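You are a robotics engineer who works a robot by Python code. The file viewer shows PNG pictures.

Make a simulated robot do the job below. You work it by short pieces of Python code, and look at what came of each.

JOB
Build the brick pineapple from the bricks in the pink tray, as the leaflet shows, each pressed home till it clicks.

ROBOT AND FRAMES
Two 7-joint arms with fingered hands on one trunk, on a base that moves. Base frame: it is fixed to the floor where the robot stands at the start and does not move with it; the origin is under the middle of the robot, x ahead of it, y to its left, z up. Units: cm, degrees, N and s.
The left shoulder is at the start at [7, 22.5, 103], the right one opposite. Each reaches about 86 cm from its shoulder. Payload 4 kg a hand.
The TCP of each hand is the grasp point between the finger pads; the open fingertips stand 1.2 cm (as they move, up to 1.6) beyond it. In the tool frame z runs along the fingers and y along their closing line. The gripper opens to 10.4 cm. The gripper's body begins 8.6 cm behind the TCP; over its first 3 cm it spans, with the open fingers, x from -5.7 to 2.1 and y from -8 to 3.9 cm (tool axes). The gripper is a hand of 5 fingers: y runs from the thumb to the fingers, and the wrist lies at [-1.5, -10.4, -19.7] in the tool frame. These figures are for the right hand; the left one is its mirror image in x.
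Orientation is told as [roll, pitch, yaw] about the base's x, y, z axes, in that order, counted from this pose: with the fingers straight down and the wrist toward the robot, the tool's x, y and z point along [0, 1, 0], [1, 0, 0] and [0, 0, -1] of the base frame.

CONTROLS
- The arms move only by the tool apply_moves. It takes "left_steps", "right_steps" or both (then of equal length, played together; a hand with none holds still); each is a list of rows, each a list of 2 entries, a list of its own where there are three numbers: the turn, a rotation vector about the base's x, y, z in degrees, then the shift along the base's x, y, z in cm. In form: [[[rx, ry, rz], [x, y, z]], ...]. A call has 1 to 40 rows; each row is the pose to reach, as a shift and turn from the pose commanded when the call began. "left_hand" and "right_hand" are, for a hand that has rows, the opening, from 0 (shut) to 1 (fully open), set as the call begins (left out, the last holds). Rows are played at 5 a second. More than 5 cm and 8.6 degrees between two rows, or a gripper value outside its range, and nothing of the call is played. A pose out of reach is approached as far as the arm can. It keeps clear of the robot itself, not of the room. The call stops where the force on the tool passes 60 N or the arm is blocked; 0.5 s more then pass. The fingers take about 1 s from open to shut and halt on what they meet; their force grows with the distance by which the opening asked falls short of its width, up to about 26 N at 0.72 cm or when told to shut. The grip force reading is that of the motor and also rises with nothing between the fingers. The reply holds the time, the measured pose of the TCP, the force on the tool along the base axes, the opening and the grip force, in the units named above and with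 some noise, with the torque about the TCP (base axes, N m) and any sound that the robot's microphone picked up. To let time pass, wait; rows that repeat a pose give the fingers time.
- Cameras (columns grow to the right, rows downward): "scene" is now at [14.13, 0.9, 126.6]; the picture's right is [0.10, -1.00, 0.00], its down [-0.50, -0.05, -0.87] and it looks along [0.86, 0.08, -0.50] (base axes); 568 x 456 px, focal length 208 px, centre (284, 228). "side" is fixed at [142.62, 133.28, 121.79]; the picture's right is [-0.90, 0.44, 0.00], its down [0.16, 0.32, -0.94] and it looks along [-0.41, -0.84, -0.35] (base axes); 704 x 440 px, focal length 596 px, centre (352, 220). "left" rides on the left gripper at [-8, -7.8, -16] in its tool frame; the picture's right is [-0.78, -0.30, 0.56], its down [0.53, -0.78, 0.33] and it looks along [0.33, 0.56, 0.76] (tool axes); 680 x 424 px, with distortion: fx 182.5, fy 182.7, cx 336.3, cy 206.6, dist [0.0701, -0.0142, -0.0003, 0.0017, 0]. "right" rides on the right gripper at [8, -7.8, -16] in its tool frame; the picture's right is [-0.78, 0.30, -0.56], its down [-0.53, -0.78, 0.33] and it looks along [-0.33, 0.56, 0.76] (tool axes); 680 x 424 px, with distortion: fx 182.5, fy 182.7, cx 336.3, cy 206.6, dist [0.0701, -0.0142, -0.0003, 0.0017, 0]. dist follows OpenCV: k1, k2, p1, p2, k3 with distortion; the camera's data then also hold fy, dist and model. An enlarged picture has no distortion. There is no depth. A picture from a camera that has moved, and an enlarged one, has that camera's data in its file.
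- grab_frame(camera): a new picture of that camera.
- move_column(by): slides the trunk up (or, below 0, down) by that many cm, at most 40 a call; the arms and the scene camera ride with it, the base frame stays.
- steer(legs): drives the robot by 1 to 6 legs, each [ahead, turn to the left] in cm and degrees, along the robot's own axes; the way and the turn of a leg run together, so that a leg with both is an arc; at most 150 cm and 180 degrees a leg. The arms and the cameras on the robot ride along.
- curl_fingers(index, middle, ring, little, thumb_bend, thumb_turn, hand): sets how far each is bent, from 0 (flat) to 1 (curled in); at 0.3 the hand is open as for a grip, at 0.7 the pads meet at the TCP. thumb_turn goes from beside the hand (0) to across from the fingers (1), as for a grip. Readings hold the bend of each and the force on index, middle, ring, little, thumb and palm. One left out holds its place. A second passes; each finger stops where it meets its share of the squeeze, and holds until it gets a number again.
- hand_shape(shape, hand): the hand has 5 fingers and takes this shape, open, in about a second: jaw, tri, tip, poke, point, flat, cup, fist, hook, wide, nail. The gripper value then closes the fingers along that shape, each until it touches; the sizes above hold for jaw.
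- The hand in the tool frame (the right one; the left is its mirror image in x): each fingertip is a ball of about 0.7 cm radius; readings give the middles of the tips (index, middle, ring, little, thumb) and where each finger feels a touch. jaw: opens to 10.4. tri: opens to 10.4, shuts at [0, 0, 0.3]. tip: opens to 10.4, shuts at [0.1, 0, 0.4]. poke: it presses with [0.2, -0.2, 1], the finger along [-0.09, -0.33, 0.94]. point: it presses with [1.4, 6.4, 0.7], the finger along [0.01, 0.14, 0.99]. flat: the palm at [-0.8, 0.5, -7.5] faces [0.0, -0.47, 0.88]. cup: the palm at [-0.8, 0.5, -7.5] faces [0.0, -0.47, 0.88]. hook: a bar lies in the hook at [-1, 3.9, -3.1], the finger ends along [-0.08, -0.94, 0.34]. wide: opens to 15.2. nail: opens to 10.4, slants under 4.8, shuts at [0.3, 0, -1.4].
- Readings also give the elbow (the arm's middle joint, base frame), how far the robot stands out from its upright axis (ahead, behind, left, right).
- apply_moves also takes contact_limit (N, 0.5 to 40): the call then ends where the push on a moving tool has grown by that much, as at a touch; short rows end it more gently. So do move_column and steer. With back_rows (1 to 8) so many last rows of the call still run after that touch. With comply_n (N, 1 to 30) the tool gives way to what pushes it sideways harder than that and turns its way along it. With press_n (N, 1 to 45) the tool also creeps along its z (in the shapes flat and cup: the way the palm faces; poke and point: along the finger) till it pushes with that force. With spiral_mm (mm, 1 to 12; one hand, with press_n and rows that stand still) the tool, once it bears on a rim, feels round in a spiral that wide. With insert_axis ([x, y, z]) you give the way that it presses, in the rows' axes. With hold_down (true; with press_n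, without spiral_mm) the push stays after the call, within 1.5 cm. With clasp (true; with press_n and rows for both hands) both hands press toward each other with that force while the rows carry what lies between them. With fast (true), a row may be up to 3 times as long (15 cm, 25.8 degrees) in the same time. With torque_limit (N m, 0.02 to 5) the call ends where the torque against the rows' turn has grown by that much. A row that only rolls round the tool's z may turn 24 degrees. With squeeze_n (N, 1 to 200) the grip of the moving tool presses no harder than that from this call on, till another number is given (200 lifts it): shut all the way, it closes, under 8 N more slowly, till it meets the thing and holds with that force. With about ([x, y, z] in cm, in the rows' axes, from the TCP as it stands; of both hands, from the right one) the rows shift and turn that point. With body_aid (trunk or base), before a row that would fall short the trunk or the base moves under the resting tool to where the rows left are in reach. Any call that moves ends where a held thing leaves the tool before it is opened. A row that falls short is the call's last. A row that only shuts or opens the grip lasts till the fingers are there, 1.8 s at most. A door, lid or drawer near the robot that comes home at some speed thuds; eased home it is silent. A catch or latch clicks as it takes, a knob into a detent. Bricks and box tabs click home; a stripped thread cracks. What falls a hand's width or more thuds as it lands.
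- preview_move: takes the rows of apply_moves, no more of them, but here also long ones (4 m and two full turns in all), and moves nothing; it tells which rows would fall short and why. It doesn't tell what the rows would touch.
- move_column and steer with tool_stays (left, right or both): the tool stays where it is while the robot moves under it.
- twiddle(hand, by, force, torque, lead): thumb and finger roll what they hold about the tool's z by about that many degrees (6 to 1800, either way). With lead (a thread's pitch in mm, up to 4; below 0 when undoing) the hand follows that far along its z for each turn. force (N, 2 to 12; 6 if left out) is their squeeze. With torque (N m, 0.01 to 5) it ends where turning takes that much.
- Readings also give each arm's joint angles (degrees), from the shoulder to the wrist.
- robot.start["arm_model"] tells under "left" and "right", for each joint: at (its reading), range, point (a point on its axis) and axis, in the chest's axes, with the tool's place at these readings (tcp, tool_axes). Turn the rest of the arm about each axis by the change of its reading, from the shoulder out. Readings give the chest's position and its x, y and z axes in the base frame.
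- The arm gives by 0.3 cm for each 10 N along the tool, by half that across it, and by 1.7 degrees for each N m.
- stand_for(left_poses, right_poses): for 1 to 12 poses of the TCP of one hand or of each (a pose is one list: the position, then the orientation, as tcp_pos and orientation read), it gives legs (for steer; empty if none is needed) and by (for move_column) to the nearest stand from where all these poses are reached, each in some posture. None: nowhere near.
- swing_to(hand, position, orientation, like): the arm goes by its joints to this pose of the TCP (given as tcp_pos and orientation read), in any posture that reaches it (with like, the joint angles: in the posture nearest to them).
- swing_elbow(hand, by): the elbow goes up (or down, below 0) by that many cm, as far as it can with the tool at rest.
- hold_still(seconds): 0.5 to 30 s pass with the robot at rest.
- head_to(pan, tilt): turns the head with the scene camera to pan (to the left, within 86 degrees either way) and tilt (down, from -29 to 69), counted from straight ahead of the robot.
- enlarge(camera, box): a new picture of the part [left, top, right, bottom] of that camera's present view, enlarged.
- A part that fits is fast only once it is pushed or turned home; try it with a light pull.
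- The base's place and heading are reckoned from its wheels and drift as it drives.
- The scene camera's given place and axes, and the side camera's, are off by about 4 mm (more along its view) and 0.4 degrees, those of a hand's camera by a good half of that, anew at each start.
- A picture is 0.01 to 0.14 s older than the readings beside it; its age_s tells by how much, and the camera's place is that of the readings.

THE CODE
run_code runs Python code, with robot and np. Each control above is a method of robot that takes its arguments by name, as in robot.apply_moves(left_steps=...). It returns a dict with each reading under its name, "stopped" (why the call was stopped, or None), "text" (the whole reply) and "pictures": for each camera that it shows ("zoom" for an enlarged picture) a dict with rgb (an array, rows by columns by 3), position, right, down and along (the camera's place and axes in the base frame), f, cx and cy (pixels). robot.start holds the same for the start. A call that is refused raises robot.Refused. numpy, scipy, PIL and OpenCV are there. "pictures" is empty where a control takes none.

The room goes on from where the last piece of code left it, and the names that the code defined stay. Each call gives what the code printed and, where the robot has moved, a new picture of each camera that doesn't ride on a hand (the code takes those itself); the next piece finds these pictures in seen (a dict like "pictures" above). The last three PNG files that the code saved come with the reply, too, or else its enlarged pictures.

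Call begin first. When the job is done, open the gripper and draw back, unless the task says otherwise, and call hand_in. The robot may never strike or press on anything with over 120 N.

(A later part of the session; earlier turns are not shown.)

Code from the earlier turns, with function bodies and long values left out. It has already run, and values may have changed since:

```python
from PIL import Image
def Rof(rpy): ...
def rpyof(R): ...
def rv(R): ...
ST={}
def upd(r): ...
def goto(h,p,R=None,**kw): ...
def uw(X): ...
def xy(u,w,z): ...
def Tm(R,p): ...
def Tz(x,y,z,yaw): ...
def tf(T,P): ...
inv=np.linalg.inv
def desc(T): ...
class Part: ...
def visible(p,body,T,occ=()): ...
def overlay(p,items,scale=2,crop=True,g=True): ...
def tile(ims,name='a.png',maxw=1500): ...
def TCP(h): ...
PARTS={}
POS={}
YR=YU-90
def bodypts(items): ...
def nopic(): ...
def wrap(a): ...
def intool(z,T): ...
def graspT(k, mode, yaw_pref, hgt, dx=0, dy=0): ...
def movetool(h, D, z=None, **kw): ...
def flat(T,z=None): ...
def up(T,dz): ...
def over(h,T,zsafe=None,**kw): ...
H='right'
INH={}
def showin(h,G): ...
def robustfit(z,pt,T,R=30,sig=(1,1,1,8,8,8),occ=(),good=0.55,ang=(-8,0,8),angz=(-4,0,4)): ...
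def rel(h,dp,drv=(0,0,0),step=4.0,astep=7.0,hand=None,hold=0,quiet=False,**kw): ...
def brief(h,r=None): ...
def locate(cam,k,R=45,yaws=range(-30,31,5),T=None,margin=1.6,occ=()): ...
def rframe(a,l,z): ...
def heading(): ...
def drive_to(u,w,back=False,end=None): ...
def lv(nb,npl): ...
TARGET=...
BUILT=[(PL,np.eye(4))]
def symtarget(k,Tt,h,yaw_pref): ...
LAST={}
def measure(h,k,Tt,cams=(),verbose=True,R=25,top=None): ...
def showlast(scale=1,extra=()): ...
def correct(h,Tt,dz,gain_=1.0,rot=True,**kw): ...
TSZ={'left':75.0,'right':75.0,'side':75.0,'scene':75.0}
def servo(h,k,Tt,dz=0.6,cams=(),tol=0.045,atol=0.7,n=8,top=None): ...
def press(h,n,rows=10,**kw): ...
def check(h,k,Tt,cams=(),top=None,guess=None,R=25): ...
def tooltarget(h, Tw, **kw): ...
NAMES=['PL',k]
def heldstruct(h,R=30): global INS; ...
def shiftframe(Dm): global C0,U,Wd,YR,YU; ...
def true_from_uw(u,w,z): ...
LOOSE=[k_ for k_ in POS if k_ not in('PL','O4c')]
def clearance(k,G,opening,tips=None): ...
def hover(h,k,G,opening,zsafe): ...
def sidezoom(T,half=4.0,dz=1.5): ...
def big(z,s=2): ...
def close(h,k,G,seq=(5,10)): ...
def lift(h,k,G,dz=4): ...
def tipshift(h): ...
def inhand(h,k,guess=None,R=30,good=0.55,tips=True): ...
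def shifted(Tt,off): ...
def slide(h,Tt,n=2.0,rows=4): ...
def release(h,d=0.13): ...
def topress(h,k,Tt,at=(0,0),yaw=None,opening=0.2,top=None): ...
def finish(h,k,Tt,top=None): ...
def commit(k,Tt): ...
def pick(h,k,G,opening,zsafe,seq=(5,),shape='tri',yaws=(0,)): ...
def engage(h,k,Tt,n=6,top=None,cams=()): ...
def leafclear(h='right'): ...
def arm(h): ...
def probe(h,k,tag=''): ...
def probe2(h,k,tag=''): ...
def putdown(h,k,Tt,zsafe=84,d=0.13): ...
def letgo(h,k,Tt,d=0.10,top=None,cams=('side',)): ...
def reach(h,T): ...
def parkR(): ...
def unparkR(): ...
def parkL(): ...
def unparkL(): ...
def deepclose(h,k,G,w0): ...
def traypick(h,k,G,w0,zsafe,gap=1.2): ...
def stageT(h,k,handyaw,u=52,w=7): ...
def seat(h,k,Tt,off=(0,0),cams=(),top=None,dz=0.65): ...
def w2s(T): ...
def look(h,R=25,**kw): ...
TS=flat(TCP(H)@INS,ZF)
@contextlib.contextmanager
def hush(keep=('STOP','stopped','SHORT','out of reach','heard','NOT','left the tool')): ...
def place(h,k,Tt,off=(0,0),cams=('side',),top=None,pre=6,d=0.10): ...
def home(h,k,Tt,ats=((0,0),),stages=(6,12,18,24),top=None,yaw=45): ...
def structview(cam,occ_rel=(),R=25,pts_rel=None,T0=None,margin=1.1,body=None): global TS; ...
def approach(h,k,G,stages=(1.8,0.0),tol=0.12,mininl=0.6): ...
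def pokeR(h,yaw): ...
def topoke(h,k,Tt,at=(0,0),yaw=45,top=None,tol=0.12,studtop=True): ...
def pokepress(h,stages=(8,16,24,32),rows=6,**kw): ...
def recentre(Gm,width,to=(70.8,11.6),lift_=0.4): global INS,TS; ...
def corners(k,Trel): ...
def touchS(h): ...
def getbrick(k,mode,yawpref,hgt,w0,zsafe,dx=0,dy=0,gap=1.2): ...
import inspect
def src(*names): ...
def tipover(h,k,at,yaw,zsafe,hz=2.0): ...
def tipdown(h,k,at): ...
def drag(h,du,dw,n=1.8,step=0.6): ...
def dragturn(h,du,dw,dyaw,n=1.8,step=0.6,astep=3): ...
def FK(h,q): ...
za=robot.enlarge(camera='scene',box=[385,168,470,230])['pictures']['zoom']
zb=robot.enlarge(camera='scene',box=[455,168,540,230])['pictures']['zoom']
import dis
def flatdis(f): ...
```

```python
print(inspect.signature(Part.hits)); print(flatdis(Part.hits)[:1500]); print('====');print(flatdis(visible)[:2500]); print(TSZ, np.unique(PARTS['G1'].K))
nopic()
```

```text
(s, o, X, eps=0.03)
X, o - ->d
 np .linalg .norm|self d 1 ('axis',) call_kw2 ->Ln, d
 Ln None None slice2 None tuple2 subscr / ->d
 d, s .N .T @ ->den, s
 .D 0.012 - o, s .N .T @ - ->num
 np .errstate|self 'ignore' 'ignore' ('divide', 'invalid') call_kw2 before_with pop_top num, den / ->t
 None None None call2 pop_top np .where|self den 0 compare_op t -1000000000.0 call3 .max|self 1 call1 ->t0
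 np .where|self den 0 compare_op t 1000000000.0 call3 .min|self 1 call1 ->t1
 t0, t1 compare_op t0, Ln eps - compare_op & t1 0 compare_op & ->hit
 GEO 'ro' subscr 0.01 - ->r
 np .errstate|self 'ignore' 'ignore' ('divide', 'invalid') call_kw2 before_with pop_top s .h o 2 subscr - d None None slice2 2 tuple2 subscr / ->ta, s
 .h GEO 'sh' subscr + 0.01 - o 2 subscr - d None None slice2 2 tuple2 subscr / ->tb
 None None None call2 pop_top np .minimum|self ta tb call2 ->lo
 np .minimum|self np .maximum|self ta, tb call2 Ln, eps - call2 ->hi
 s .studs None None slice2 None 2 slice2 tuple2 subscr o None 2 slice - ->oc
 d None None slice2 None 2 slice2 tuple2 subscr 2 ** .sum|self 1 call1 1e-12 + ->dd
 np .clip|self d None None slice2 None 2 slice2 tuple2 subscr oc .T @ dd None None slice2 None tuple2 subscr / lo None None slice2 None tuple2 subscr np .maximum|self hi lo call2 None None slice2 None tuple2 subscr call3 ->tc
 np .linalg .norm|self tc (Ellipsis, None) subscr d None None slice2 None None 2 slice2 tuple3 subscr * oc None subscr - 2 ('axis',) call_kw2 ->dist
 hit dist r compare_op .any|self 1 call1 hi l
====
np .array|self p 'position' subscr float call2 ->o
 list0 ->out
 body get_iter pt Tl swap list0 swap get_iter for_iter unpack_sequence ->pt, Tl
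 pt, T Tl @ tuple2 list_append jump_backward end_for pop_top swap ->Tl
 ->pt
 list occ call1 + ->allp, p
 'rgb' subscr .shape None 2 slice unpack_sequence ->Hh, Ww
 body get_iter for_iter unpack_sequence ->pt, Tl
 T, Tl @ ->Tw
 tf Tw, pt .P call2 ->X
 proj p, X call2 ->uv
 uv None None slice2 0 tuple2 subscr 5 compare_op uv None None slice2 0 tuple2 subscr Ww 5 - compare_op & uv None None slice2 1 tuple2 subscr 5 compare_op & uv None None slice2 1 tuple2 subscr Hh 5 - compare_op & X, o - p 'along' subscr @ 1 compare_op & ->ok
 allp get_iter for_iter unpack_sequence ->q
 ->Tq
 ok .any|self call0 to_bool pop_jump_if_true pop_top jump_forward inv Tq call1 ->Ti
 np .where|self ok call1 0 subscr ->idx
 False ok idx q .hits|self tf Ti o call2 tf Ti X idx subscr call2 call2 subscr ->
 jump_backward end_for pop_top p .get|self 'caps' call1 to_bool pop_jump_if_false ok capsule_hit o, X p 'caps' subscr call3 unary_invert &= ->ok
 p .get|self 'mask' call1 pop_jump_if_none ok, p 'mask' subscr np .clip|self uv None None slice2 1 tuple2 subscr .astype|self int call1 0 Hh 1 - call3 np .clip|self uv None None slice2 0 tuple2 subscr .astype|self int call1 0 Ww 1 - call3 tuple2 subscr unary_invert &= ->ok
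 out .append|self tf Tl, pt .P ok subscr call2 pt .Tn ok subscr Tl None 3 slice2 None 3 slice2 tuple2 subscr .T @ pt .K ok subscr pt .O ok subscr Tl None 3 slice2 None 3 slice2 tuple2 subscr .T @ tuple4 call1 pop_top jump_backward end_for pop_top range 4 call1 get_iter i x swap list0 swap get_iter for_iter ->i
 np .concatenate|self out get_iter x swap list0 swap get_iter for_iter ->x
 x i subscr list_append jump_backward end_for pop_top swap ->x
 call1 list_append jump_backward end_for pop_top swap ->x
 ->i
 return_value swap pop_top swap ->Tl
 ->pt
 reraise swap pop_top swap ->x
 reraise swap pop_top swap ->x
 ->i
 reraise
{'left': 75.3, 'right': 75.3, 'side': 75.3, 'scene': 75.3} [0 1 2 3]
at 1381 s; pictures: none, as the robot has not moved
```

```python
class Comp(Part):
    def __init__(s,items,top):
        s.items=[(p,T.copy()) for p,T in items]; p0=items[0][0]
        s.nx,s.ny,s.kind,s.col,s.a,s.b=p0.nx,p0.ny,'comp',p0.col,p0.a,p0.b; s.h=top
        s.P=np.vstack([tf(T,p.P) for p,T in items]); s.Tn=np.vstack([p.Tn@T[:3,:3].T for p,T in items])
        s.O=np.vstack([p.O@T[:3,:3].T for p,T in items]); s.K=np.concatenate([p.K for p,T in items])
        s.corners=np.vstack([tf(T,p.corners) for p,T in items]); s.studs=np.vstack([tf(T,p.studs) for p,T in items])
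    def hits(s,o,X,eps=0.03):
        out=np.zeros(len(X),bool)
        for p,T in s.items:
            Ti=inv(T); out|=p.hits(tf(Ti,o),tf(Ti,X),eps)
        return out
SAVED=None
def enter(k):
    global SAVED,BUILT,NAMES,TS
    assert SAVED is None
    SAVED=(BUILT,NAMES,TS.copy(),k); BUILT=[(PARTS[k],np.eye(4))]; NAMES=[k]; TS=POS[k].copy()
def leave(name):
    global SAVED,BUILT,NAMES,TS
    k=SAVED[3]; POS[k]=flat(TS,POS[k][2,3])
    if name:
        PARTS[name]=Comp(BUILT,0.64+1.905); POS[name]=POS[k].copy(); LOOSE.remove(k); LOOSE.append(name); MEMB[name]=list(NAMES)
    BUILT,NAMES,TS=SAVED[:3]; SAVED=None
MEMB={}
def IK(h,T,q=None):
    q=np.array(ST[h+'_joint angles'] if q is None else q,float); rg=np.array(robot.start['arm_model'][h]['range'])
    def e(q):
        Tq,_=FK(h,q); return np.r_[T[:3,3]-Tq[:3,3],rv(T[:3,:3]@Tq[:3,:3].T)*0.4]
    for it in range(40):
        r=e(q)
        if np.abs(r).max()<0.02: break
        J=np.stack([(r-e(q+np.eye(7)[i]*0.1))/0.1 for i in range(7)],1)
        dq=J.T@np.linalg.solve(J@J.T+1e-3*np.eye(6),r); dq*=min(1,10/np.abs(dq).max()); q=np.clip(q+dq,rg[:,0],rg[:,1])
    return q
def towerclear(T=None,h='right'):
    B,_,Tw=(SAVED[:3] if SAVED else (BUILT,NAMES,TS))
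    if T is None: T=TCP(h); el=np.array(ST[h+'_elbow'])
    else: el=FK(h,IK(h,T))[1][3]
    S=[('palm',(-1.5,-1,-10),4.3),('wrist0',(-1.5,-6,-14.5),4.3),('wrist',(-1.5,-10.4,-19.7),4.6),('thumb0',(0.5,-5,-7.5),2.2),('thumb',(0,-5,-3.5),1.4),('cam',(8,-7.8,-16),3),('camarm',(4,-8,-16),2),('ring',(-3.2,1,-6.5),2)]
    P=[(n,tf(T,np.array(p,float)),r) for n,p,r in S]; wr=P[2][1]
    P+=[('forearm',wr+(el-wr)*t,4.6) for t in np.linspace(0.1,1,10)]
    best=(99,'')
    for pt,Tl in B:
        Ti=inv(Tw@Tl)
        for n,p,r in P:
            q=tf(Ti,p); d=np.linalg.norm([max(abs(q[0])-pt.a,0),max(abs(q[1])-pt.b,0),max(q[2]-pt.h-0.43,-q[2],0)])-r
            if d<best[0]: best=(round(float(d),1),n)
    return best
unparkR()
Gm=TARGET['O_5']@Tm(Rof([0,0,0]),[0,0,1.45])
over(H,TS@up(Gm,5),90)
recentre(Gm,6.35,to=(70.8,11.6))
print(towerclear()); nopic()
```

```text
right tcp [58.    7.76 92.12] yaw 10.2 q [70.2, 62.3, -78.0, 134.7, 46.5, -75.2, 65.0] elbow [ 26.13 -14.12 110.99] leaf 19.3
 look 0.76 model [70.94 11.49 75.76] [ 0.16 -0.09 -0.03] tool [ 0.19  0.15 11.62]
(5.1, 'thumb')
at 1403 s; pictures: scene, side
```

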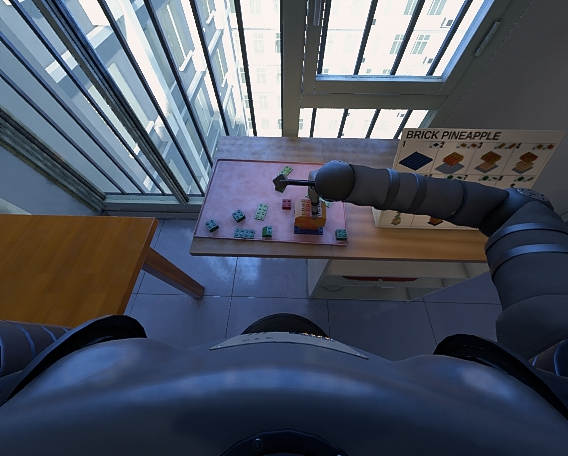

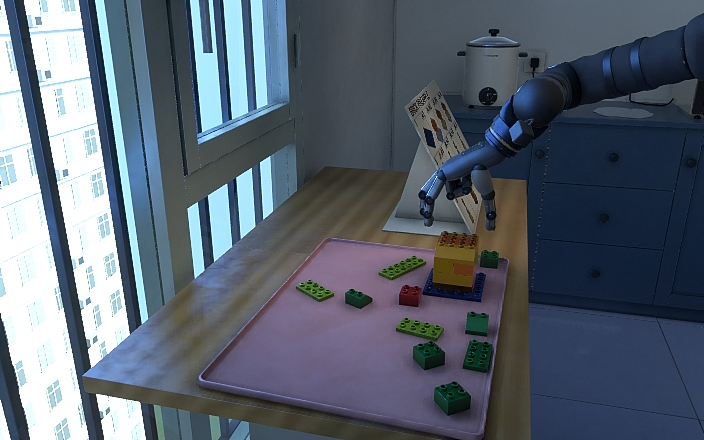

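```python
h=H; k='G3'
rel(h,[0,0,2],quiet=True); upd(robot.hand_shape(shape='poke',hand=h))
T,inf,z=tipover(h,k,(0,0),0,90); print(towerclear())
z,T=tipdown(h,k,(0,0)); press(h,1.8,3)
r=drag(h,1.0,5.0,n=1.5,step=0.4); print(towerclear())
tipw=tf(TCP(h),ST[h+'_fingertips'][0]); rel(h,[0,0,3.5],step=0.7,quiet=True)
POS[k][:2,3]=tipw[:2]
T,inf,z=locate(h,k,yaws=range(-20,21,5),R=60)
tile([overlay(z,[(PARTS[k],T)])])
```

```text
reach True True
SHORT ['right hand out of reach, approached as far as the arm can: row 3 (row 3: joint 4 at its end (1 is at the shoulder); short by 0.9 cm and 1.0 degrees)']
right tcp [60.06  5.97 81.88] yaw -1.1 q [49.7, 58.0, -94.0, 135.6, -10.2, -75.0, 98.3] elbow [ 26.96 -15.5  103.66] leaf 19.1
 located G3 [60.36  6.73 75.49] -88.9 0.98
(8.1, 'palm')
 tip move [ 0.42 -0.3  -2.54] 0.98
 tip move [-0.12  0.1  -0.52] 0.76
t=1411.8 r uw=[60.06  6.49 78.53] F=[0.3 0.1 0.8] T=[0.01 0.   0.03] w=0.0 ff=[0.0, 0.0, 0.0]
   | stopped in row 3 (right hand): the force on the tool changed by as much as was asked
t=1412.8 r uw=[60.13  6.54 78.32] F=[-0.3 -0.1 -0.1] T=[-0.01 -0.04 -0.01] w=0.0 ff=[0.1, 0.0, 0.0]
t=1416.0 r uw=[61.1  11.5  78.17] F=[ 0.5 -0.2  0.8] T=[ 0.01 -0.01  0.03] w=0.0 ff=[1.4, 0.0, 0.1]
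(3.6, 'palm')
 located G3 [61.03 11.88 75.45] -82.1 0.98
at 1418 s; pictures: scene, side, a.png
```

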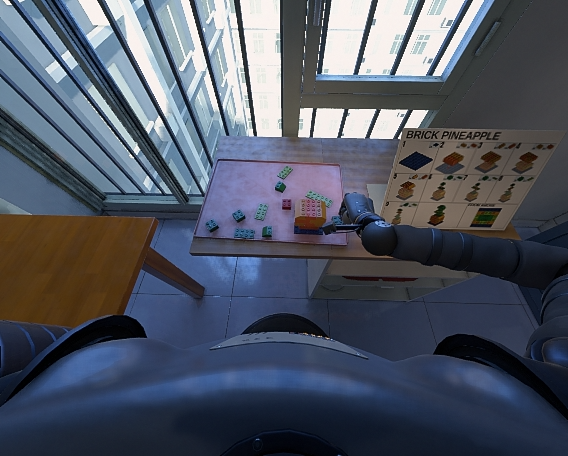

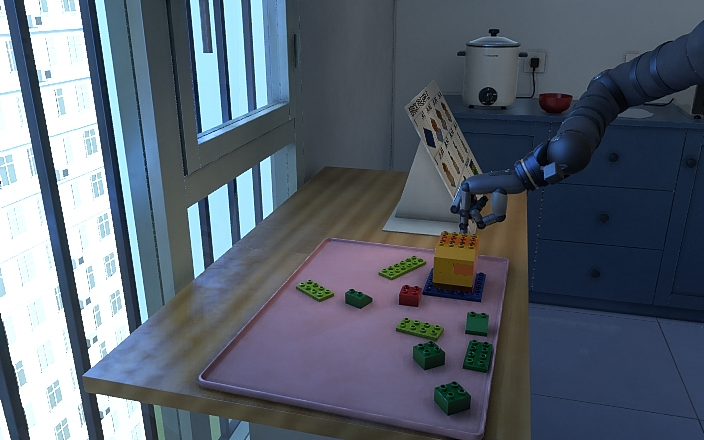

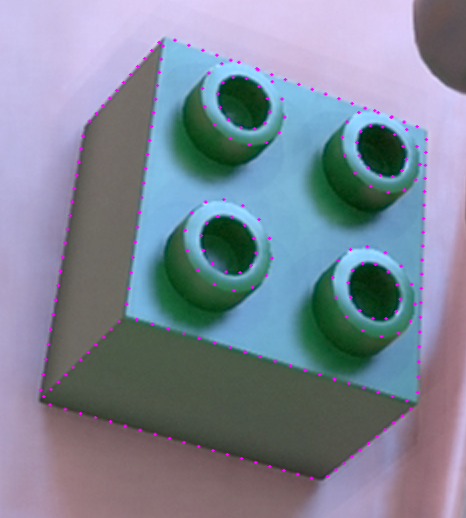

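```python
rel(h,[0,0,2],quiet=True)
G=graspT(k,'any',8,1.5); print(towerclear(POS[k]@G),towerclear(up(POS[k]@G,4.5)))
G,clean=getbrick(k,'any',8,1.5,3.15,83)
print(ST['right_fingertips'], ST['right_finger forces'])
enter('GP')
T2=Tz(0,0,0.64,0)
Tt=symtarget(k,T2,H,0); Th=TS@up(Tt,3)@inv(INH[H]); print(wrap(rpyof(Th[:3,:3])[2]-YR),reach(H,Th),reach(H,up(Th,-3)),towerclear(up(Th,-3)))
over(H,Th,90); arm(H)
T,inf,z=locate(H,'GP',yaws=(-4,0,4),occ=[(PARTS[k],TCP(H)@INH[H])]); TS=POS['GP'].copy()
E=measure(H,k,Tt)
showlast()
```

```text
(2.8, 'palm') (4.6, 'thumb')
[((2.79, 'L6'), [62.3, 14.6]), ((3.59, 'L6'), [60.6, 14.8]), ((4.79, 'model'), [60.6, 9.0])] yaw 7.899636615790541 True
  shut 8 w 2.67 g 7.8 F [0.3, 0.3, -0.4] ff [3.6, 3.7, 7.2] shift -0.04
 tool in brick [0.01 0.06 1.45] turn [ 0.43  0.33 -0.16]
clean True 2.74
[[0.94, 1.92, 0.39], [-0.89, 2.08, 0.45], [-2.59, -0.42, -6.5], [-3.65, -0.64, -7.08], [0.02, -2.2, 0.3]] [4.7, 4.5, 0.0, 0.1, 9.3, 0.1]
-2.11986566205195 True True (10.8, 'ring')
right tcp [91.65  5.63 80.49] yaw -2.4 q [62.2, -5.7, -94.4, 92.9, 25.3, -97.0, 100.2] elbow [ 59.33  -1.43 101.04] leaf 26.5
 located GP [91.58  5.74 75.43] -92.7 0.75
 err [-0.01 -0.16  3.17  0.12  0.52  1.46]  r:0.72/0.84
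at 1435 s; pictures: scene, side, a.png
```

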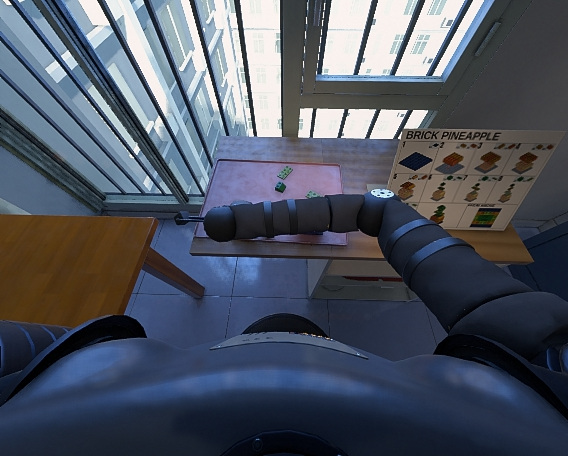

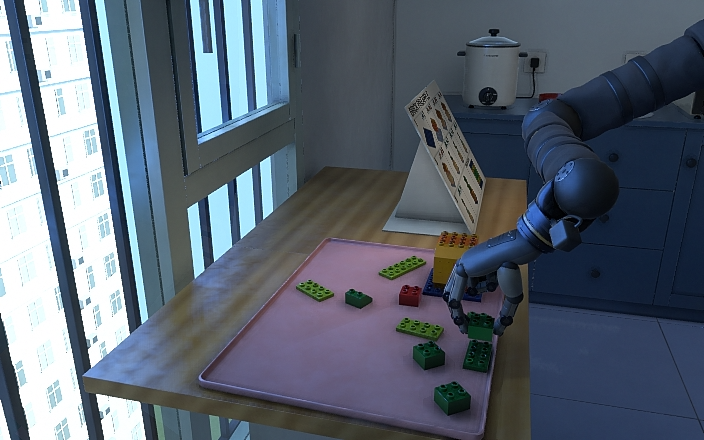

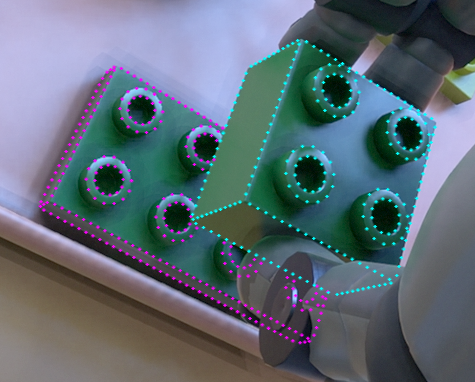

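```python
r=correct(H,Tt,1.5,contact_limit=3)
ok=seat(H,k,Tt,(0,0),(),None); print(ok)
showlast(2)
```

```text
err [ 0.   -0.06  1.48  0.32 -0.45 -2.47]  r:0.67/0.86
 err [ 0.07  0.04  0.72 -0.26  1.36  1.23]  r:0.66/0.85
 err [-0.03 -0.11  0.6  -0.14 -0.07  0.03]  r:0.68/0.84
 err [-0.08  0.03  0.57 -0.12 -0.03 -0.01]  r:0.66/0.84
 err [-0.03  0.09  0.68  0.45  0.13  0.12]  r:0.67/0.84
 err [ 0.07  0.01  0.7  -0.1   0.03  0.04]  r:0.73/0.86
 err [0.02 0.02 0.65 0.17 0.46 2.34]  r:0.65/0.84
 err [-0.02 -0.11  0.61  0.14 -0.18  0.28]  r:0.77/0.84
 servo False
False
at 1441 s; pictures: scene, side, a.png
```

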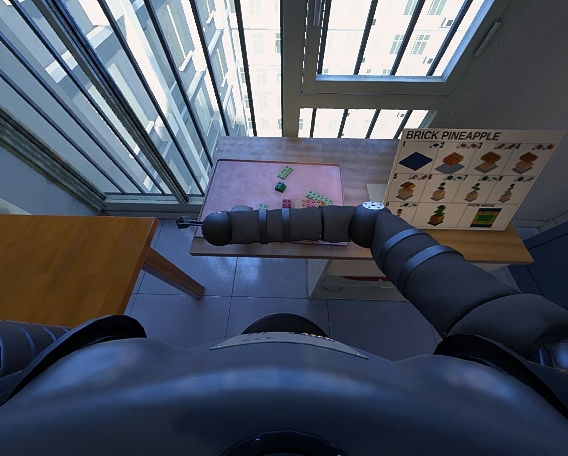

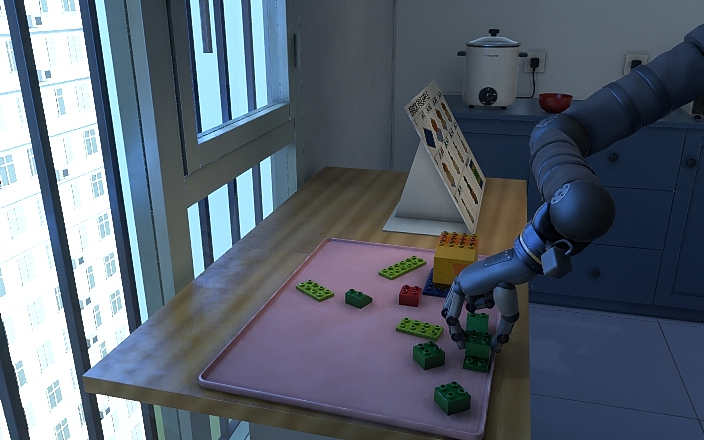

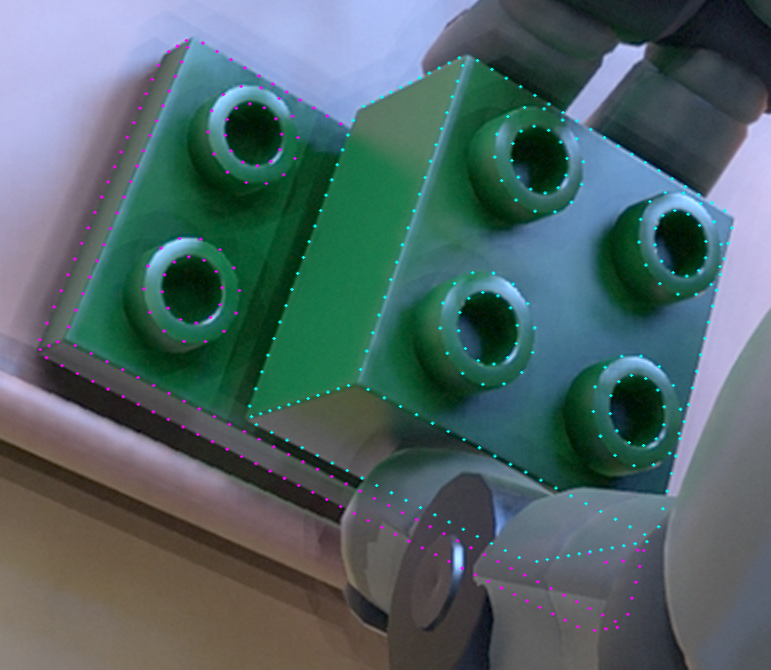

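```python
for i in range(3): E=measure(H,k,Tt); print(uw(TS[:3,3]),wrap(desc(TS)[5]-YR))
ok=engage(H,k,Tt); print(ok, uw(TS[:3,3]))
showlast(2)
```

```text
err [-0.03 -0.02  0.62  0.31 -0.27 -0.65]  r:0.75/0.82
[91.6   5.71 75.4 ] -92.82859983720587
 err [-0.03 -0.03  0.63  0.25 -0.28 -0.68]  r:0.74/0.82
[91.6   5.71 75.39] -92.82188485039981
 err [-0.03 -0.02  0.62  0.36 -0.28 -0.63]  r:0.74/0.82
[91.6   5.71 75.4 ] -92.77696116660303
t=1443.3 r uw=[91.76  5.84 77.88] F=[-0.6  0.2  3.7] T=[ 0.03  0.05 -0.03] w=2.58 ff=[5.2, 4.1, 9.4]
 err [-0.07  0.07  0.42 -0.62 -0.49 -2.3 ]  r:0.7/0.83
t=1444.9 r uw=[91.57  5.78 77.77] F=[-0.6 -0.7  4.1] T=[-0.02 -0.01 -0.04] w=2.54 ff=[5.1, 4.1, 9.4]
 err [ 0.01  0.01  0.33 -0.08 -0.88  0.3 ]  r:0.7/0.83
True [91.59  5.75 75.45]
at 1445 s; pictures: scene, side, a.png
```

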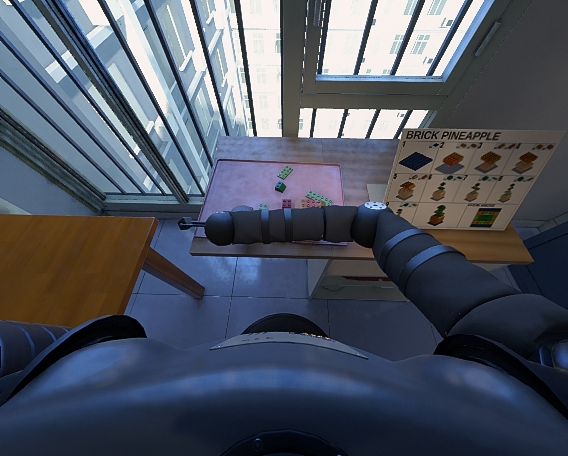

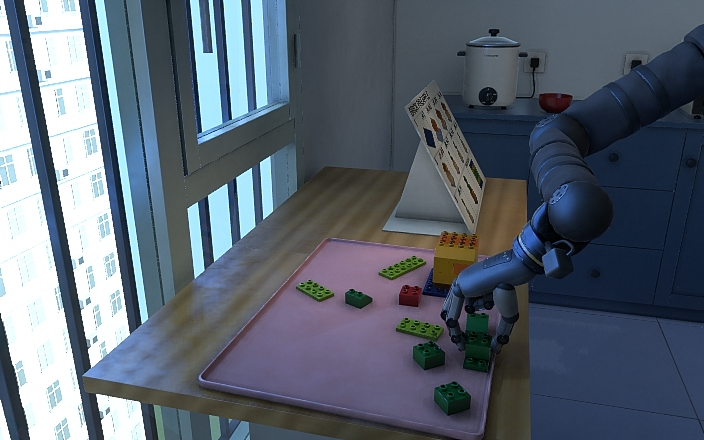

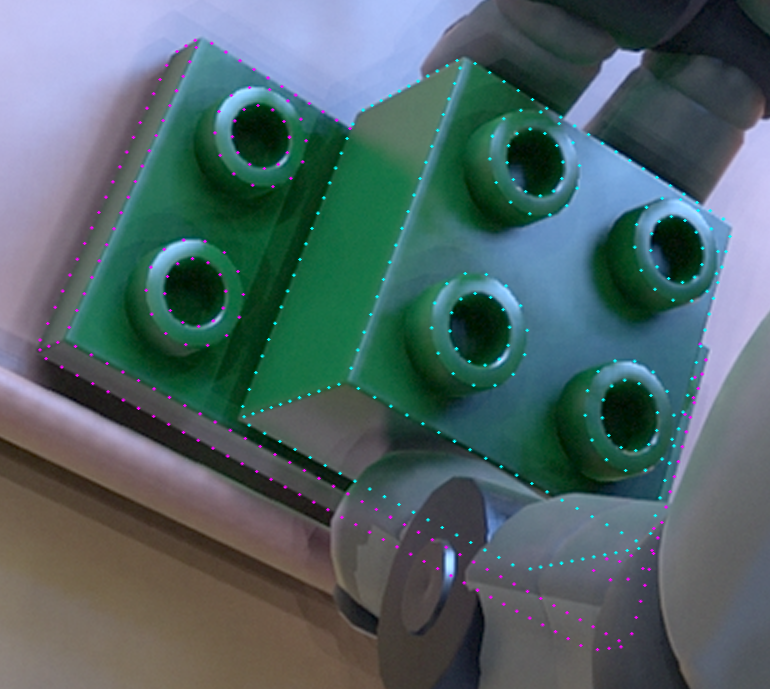

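```python
def SC(): return () if SAVED else ('side',)
def letgo(h,k,Tt,d=0.10,top=None,cams=None):
    press(h,1.2,3); release(h,d)
    E=check(h,k,Tt,top=top,guess=LAST['Trel'])
    rel(h,[0,0,5],step=1,quiet=True)
    upd(robot.hand_shape(shape='poke',hand=h))
    return check(h,k,Tt,SC() if cams is None else cams,top=top,guess=LAST['Trel'])
def finish(h,k,Tt,top=None):
    r=press(h,1.5,4); rel(h,[0,0,3.0],step=0.6,quiet=True,hold=1)
    return check(h,k,Tt,SC(),top=top)
r=press(H,6,5); E=measure(H,k,Tt); E=letgo(H,k,Tt)
assert np.abs(E[:2]).max()<0.08 and E[2]<0.42
print([ (y,reach(H,Tm(pokeR(H,YR+y),xy(91.6,5.7,79)))) for y in (0,20,45,90)])
ck=home(H,k,Tt,stages=(6,12,18,24),yaw=0)
showlast(2)
```

```text
t=1446.0 r uw=[91.54  5.65 77.69] F=[-1.1 -0.1  6.5] T=[ 0.02 -0.01 -0.03] w=2.59 ff=[5.4, 4.5, 10.2]
 err [ 0.01  0.01  0.3  -0.07 -1.1   0.23]  r:0.79/0.82
t=1446.8 r uw=[91.64  5.73 77.7 ] F=[0.  0.2 1.4] T=[-0.04  0.01  0.01] w=2.74 ff=[5.3, 4.2, 9.2]
 bend [0.6, 0.6, 1.0, 1.0, 0.59, 1.0]
t=1448.1 r uw=[91.65  5.71 77.66] F=[-0.2 -0.6  0.3] T=[-0.01 -0.01  0.01] w=5.35 ff=[0.0, 0.1, 0.0]
 tips [[0.56, 3.29, 0.37], [-1.09, 3.18, 0.39], [-2.59, -0.42, -6.5], [-3.65, -0.64, -7.08], [-0.21, -3.58, 0.36]] fingers
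 check [ 0.01  0.    0.3  -0.24 -1.01  0.18] r:0.89 0.94 tool [-0.01  0.22  1.65]
 check [ 0.01  0.    0.29 -0.14 -1.09  0.19] r:0.83 0.95 tool [-0.    0.24  6.63]
[(0, True), (20, True), (45, True), (90, True)]
  press 6 Fuw [-0.17  1.19  4.8 ] tip [0.13, 0.0, 0.33] at [91.55  5.19 78.69] []
  press 12 Fuw [-2.55 -0.86 12.6 ] tip [0.18, 0.08, 0.25] at [91.59  5.12 78.55] ['heard: click']
 pressed True [ 0.   -0.   -0.01 -0.09 -0.1  -0.17]
model at [91.61  5.34 75.52] -0.8 ['GP', 'G3']
at 1461 s; pictures: scene, side, a.png
```

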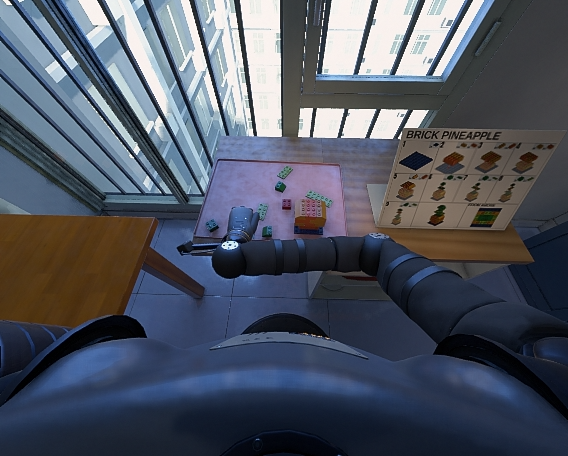

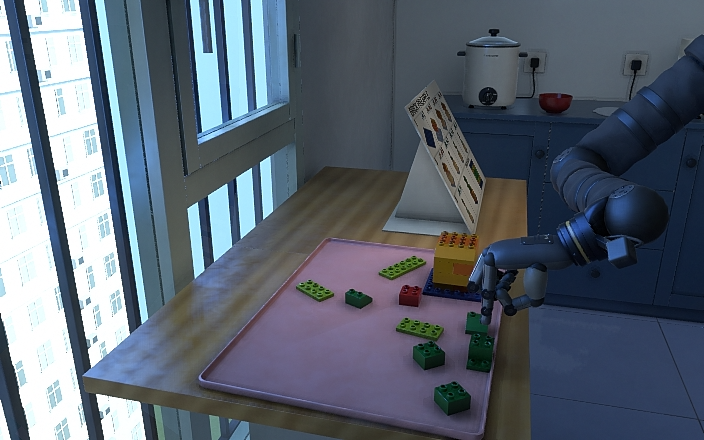

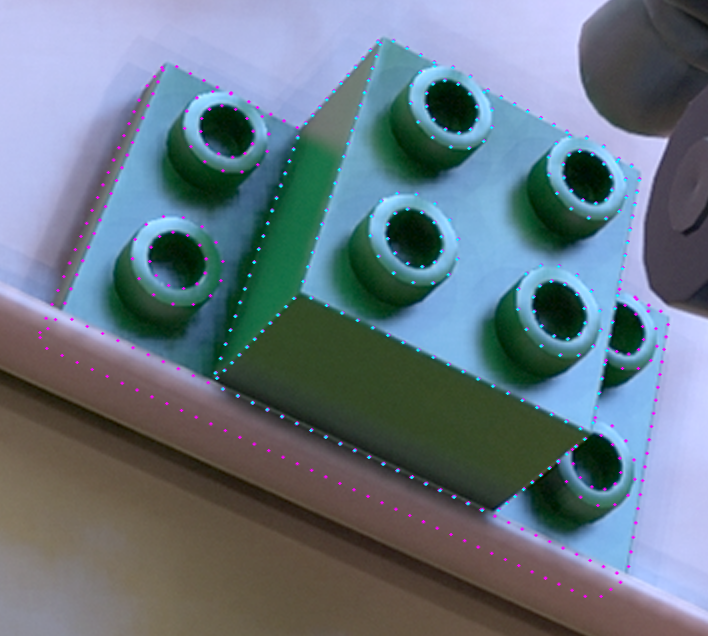

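```python
leave('C6'); k='C6'; h=H
def slideto(h,k,du,dw,dyaw=0,at=(0,0),n=1.5):
    z,T=tipdown(h,k,at); press(h,n,4)
    r=dragturn(h,du,dw,dyaw,n=n,step=0.45)
    tipw=tf(TCP(h),ST[h+'_fingertips'][0]); rel(h,[0,0,3.5],step=0.7,quiet=True)
    Tn=Tz(0,0,0,desc(POS[k])[5]+dyaw); Tn[:3,3]=tipw-Tn[:3,:3]@[at[0],at[1],0]; Tn[2,3]=POS[k][2,3]; POS[k]=Tn
    return locate(h,k,yaws=range(-25,26,5) if dyaw else range(-12,13,4),R=60)
T,inf,z=slideto(h,k,-0.6,2.2)
G=graspT(k,'across',0,0.64+1.5); print(clearance(k,G,4.35))
tile([overlay(z,[(PARTS[k],T)])])
```

```text
tip move [ 0.01 -0.29 -1.62] 0.76
 tip move [ 0.14  0.06 -0.6 ] 0.63
t=1465.1 r uw=[91.27  5.27 78.93] F=[1.1 0.2 1.5] T=[-0.03  0.   -0.01] w=0.0 ff=[1.8, 0.0, 0.0]
   | stopped in row 10 (right hand): the force on the tool changed by as much as was asked
t=1466.0 r uw=[91.26  5.28 78.92] F=[ 0.7 -0.5  1.7] T=[0.01 0.01 0.  ] w=0.0 ff=[1.6, 0.1, 0.0]
every row is in reach
right fingertips at the last pose, as now bent (base frame): [[96.1, 82.4, 78.5], [93.5, 82.6, 83.0], [92.0, 81.7, 83.5], [91.0, 80.9, 84.0], [94.7, 83.6, 82.6]]
t=1467.9 r uw=[90.68  7.47 78.87] F=[-1.1  0.5  1.2] T=[-0.02 -0.03  0.01] w=0.0 ff=[2.0, 0.1, 0.1]
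 located C6 [90.74  8.2  75.47] -90.6 0.91
[((0.15, 'G1'), [91.6, 11.1]), ((0.12, 'L2'), [89.8, 11.1]), ((4.13, 'GSb'), [90.8, 5.3])]
at 1469 s; pictures: scene, side, a.png
```

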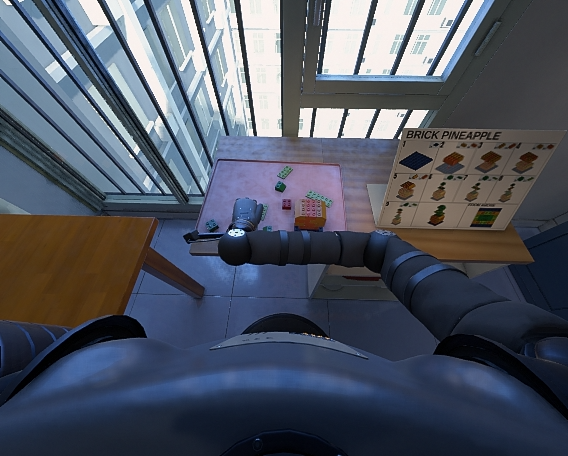

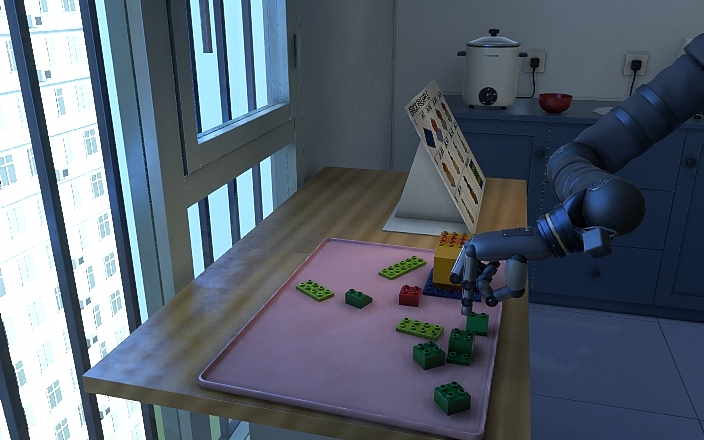

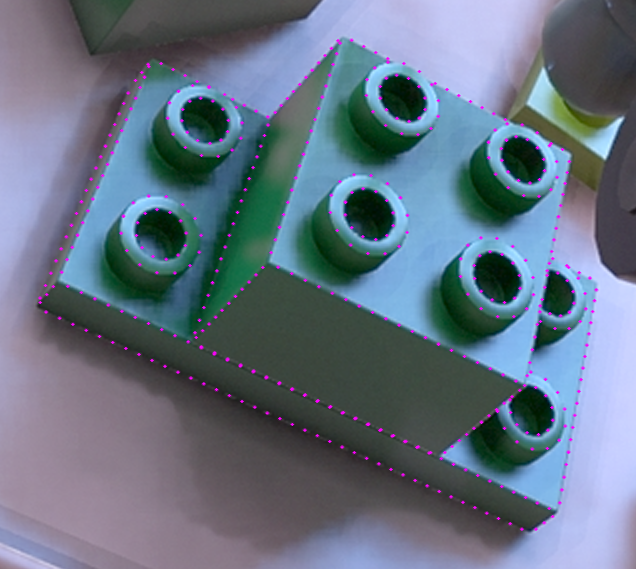

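```python
rel(h,[0,0,2],quiet=True)
G,clean=getbrick(k,'across',0,0.64+1.5,3.15,84,dx=0.2,gap=1.0)
Tt=symtarget(k,TARGET['GP'],H,0); Th=TS@up(Tt,3)@inv(INH[H]); print(wrap(rpyof(Th[:3,:3])[2]-YR),reach(H,Th),reach(H,up(Th,-3)))
over(H,Th,91); arm(H)
E=measure(H,k,Tt,('side',))
showlast(1)
```

```text
[((0.36, 'G1'), [91.4, 11.0]), ((0.05, 'L2'), [89.6, 11.0]), ((3.93, 'GSb'), [90.6, 5.4])] yaw -0.6119913040114966 True
  shut 8 w 2.53 g 7.9 F [-0.5, -0.3, -0.3] ff [5.0, 3.0, 8.0] shift -0.18
 tool in brick [0.12 0.2  2.12] turn [-0.35  0.37 -1.21]
clean True 2.46
-1.2378168267524927 True True
right tcp [70.65 11.73 89.25] yaw -1.0 q [76.0, 32.2, -88.6, 119.4, 40.3, -88.9, 88.6] elbow [ 38.54  -1.88 109.44] leaf 25.3
 err [-0.09  0.01  3.44 -0.14  0.39  0.48] hand only [-0.08  0.    3.42 -0.38  0.3   0.34] r:0.71/0.76 side:0.75 joint:0.79
at 1486 s; pictures: scene, side, a.png
```

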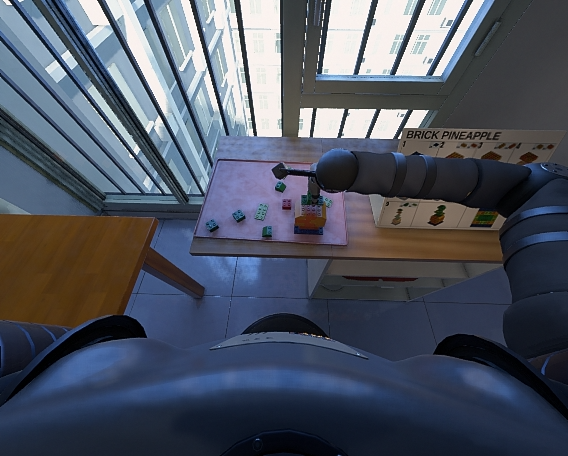

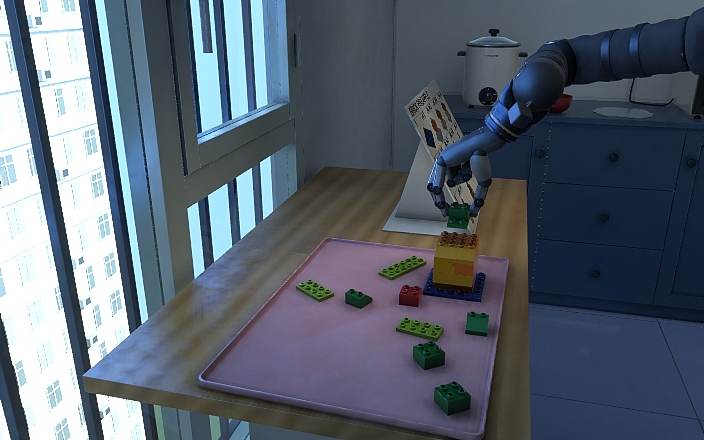

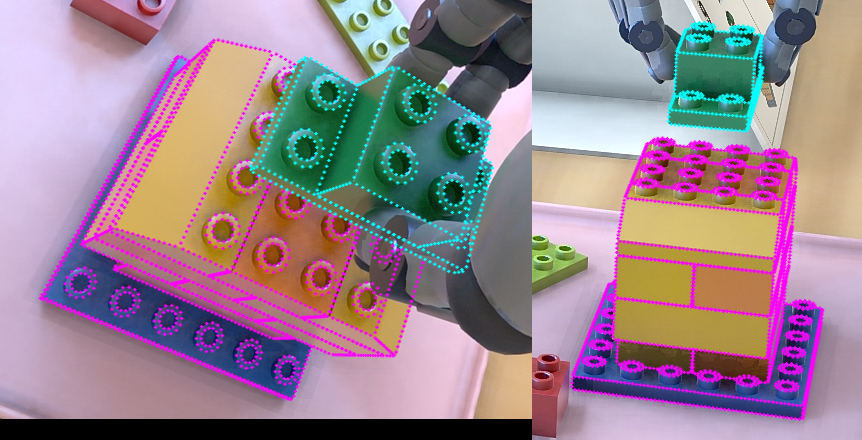

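```python
def place(h,k,Tt,off=(0,0),cams=('side',),top=None,pre=6,d=0.10,dz=0.65):
    with hush():
        off=np.array(off,float); measure(h,k,Tt,cams,top=top)
        if np.any(off!=0):
            r=correct(h,shifted(Tt,off),LAST['E'][2],contact_limit=3); measure(h,k,Tt,cams,top=top)
            r=correct(h,shifted(Tt,off),dz+0.1,contact_limit=3); assert not r['stopped']
        elif LAST['E'][2]>2:
            r=correct(h,Tt,1.4,contact_limit=3); assert not r['stopped']
        for i in range(8):
            E=measure(h,k,Tt,cams,top=top); tol=0.06 if i<4 else 0.1
            if np.abs(E[:2]).max()<tol and abs(E[5])<(0.8 if i<4 else 1.2) and np.abs(E[3:5]).max()<1.0 and abs(E[2]-dz)<0.17: break
            assert np.abs(E[:2]).max()<0.7 and abs(E[5])<8
            r=correct(h,Tt,dz,contact_limit=3); assert not r['stopped']
        else: assert np.abs(measure(h,k,Tt,cams,top=top)[:2]).max()<0.15
        ok=engage(h,k,Tt,cams=cams,top=top); assert ok
    print(' engaged',LAST['E'])
    with hush():
        r=press(h,pre,5); E=measure(h,k,Tt,cams,top=top)
        E=letgo(h,k,Tt,d,top)
    print(' released',E,'model',uw(TS[:3,3]))
    assert np.abs(E[:2]).max()<0.08 and E[2]<0.42
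place(H,k,Tt); showlast()
```

```text
engaged [-0.01  0.01  0.37 -0.41 -0.28 -0.02]
 released [-0.01  0.01  0.35 -0.37 -0.32 -0.05] model [70.73 11.47 75.58]
at 1497 s; pictures: scene, side, a.png
```

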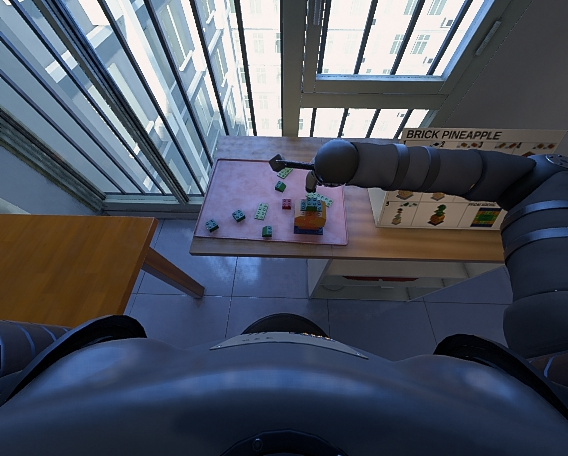

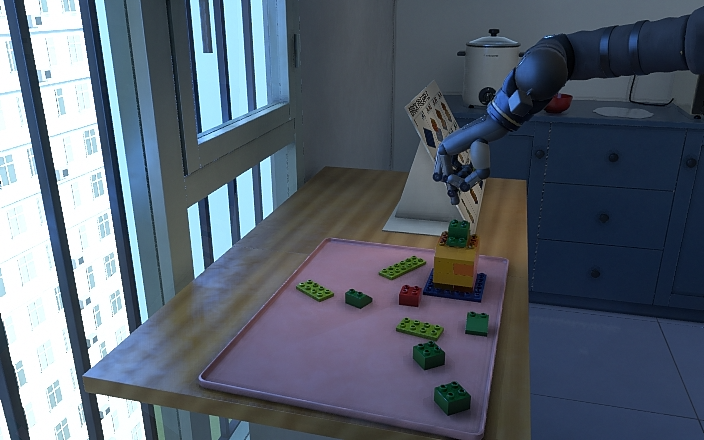

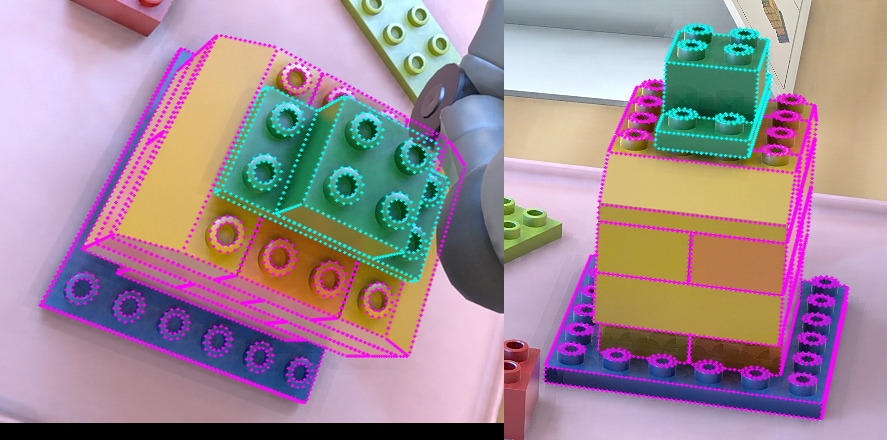

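```python
print(reach(H,Tm(pokeR(H,YR+90),xy(70.7,11.5,88))))
ck=home(H,k,Tt,stages=(6,14,22,28,34),yaw=90)
showlast(); Image.fromarray(big(LAST['zs'][-1],1)).save('b.png')
```

```text
True
  press 6 Fuw [ 1.3  -0.31  6.  ] tip [0.23, 0.04, 0.41] at [70.79 11.43 87.06] []
  press 14 Fuw [-0.15 -0.79 14.3 ] tip [0.23, 0.04, 0.41] at [70.78 11.42 87.02] []
  press 22 Fuw [-1.31 -2.17 22.3 ] tip [0.17, -0.02, 0.27] at [70.7  11.42 86.77] ['heard: click']
 pressed True [-0.    0.01  0.01  0.02 -0.17 -0.07]
model at [70.52 11.38 75.44] -0.6 ['PL', 'O4c', 'Y4c', 'O4b', 'Y4b', 'Y4a', 'Y3b', 'O3a', 'Y3a', 'O3b', 'O4a', 'YSb', 'YSa', 'C6']
at 1510 s; pictures: scene, side, a.png, b.png
```

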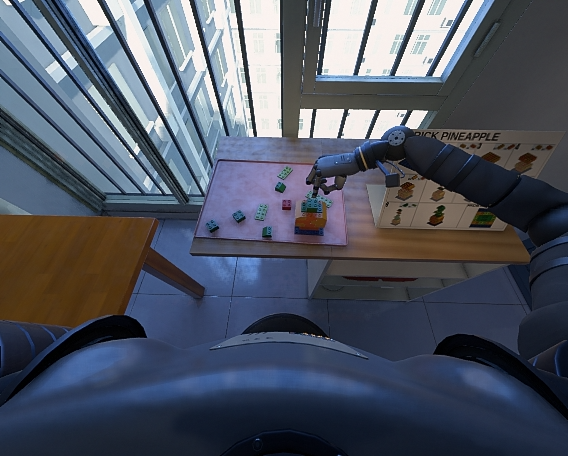

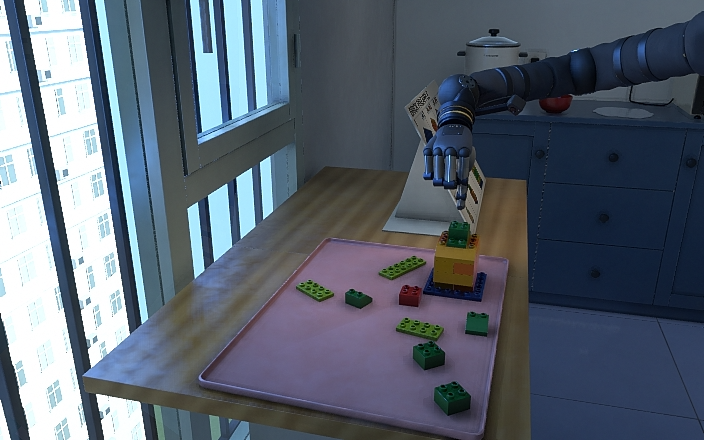

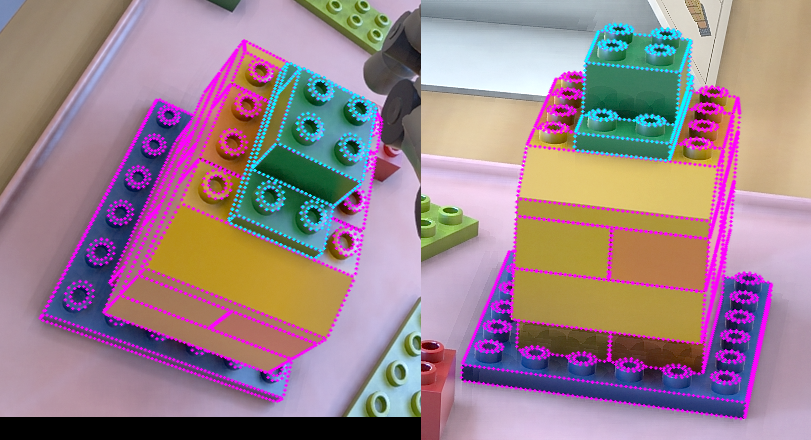

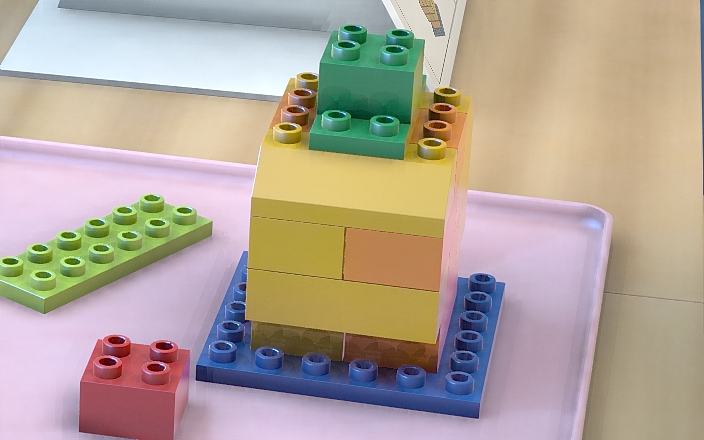

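```python
def leafT(T,h='right'):
    pts=FK(h,IK(h,T))[1]; el=pts[3]; wr=tf(T,[-1.5,-10.4,-19.7])
    P=[wr+(el-wr)*t for t in np.linspace(0,1,15)]+[tf(T,[8,-7.8,-16]),tf(T,[-1.5,-2,-9])]
    L=np.array([[u_,11+14.7*t,75+26.5*t] for u_ in np.linspace(4.5,47,18) for t in np.linspace(0,1,14)])
    return round(min(np.linalg.norm(L-uw(p),axis=1).min() for p in P),1)
def opt(u_,w_,yaws):
    for y in yaws:
        Tg=Tm(Rof([0,0,YR+y]),xy(u_,w_,77.5)); Tp=Tm(pokeR(H,YR+y),xy(u_,w_,78.7))
        print((u_,w_),y,'grip',reach(H,Tg),towerclear(Tg),leafT(Tg),'poke',reach(H,Tp),towerclear(Tp),leafT(Tp))
opt(67.1,21.5,(-29,20,45,61)); opt(66,28,(-20,0,20,45)); opt(71,29,(-20,0,20,45))
nopic()
```

```text
(67.1, 21.5) -29 grip True (0.7, 'thumb0') 19.8 poke True (-1.6, 'thumb0') 20.5
(67.1, 21.5) 20 grip True (0.1, 'thumb0') 16.8 poke True (-1.0, 'thumb0') 16.3
(67.1, 21.5) 45 grip True (1.5, 'thumb0') 13.3 poke True (2.1, 'thumb0') 10.3
(67.1, 21.5) 61 grip True (2.8, 'thumb0') 11.0 poke True (3.9, 'thumb0') 6.2
(66, 28) -20 grip True (6.1, 'wrist0') 17.3 poke True (1.3, 'wrist0') 19.1
(66, 28) 0 grip True (6.3, 'thumb0') 15.5 poke True (2.6, 'cam') 16.7
(66, 28) 20 grip True (5.4, 'cam') 13.0 poke True (2.2, 'cam') 12.2
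(66, 28) 45 grip True (4.9, 'cam') 9.6 poke True (4.8, 'cam') 5.9
(71, 29) -20 grip True (6.9, 'wrist0') 19.7 poke True (2.0, 'wrist0') 21.8
(71, 29) 0 grip True (7.0, 'wrist0') 17.9 poke True (2.3, 'wrist0') 18.9
(71, 29) 20 grip True (6.3, 'cam') 15.8 poke True (2.4, 'cam') 14.9
(71, 29) 45 grip True (5.3, 'cam') 12.9 poke True (2.7, 'cam') 9.2
at 1510 s; pictures: scene, side
```

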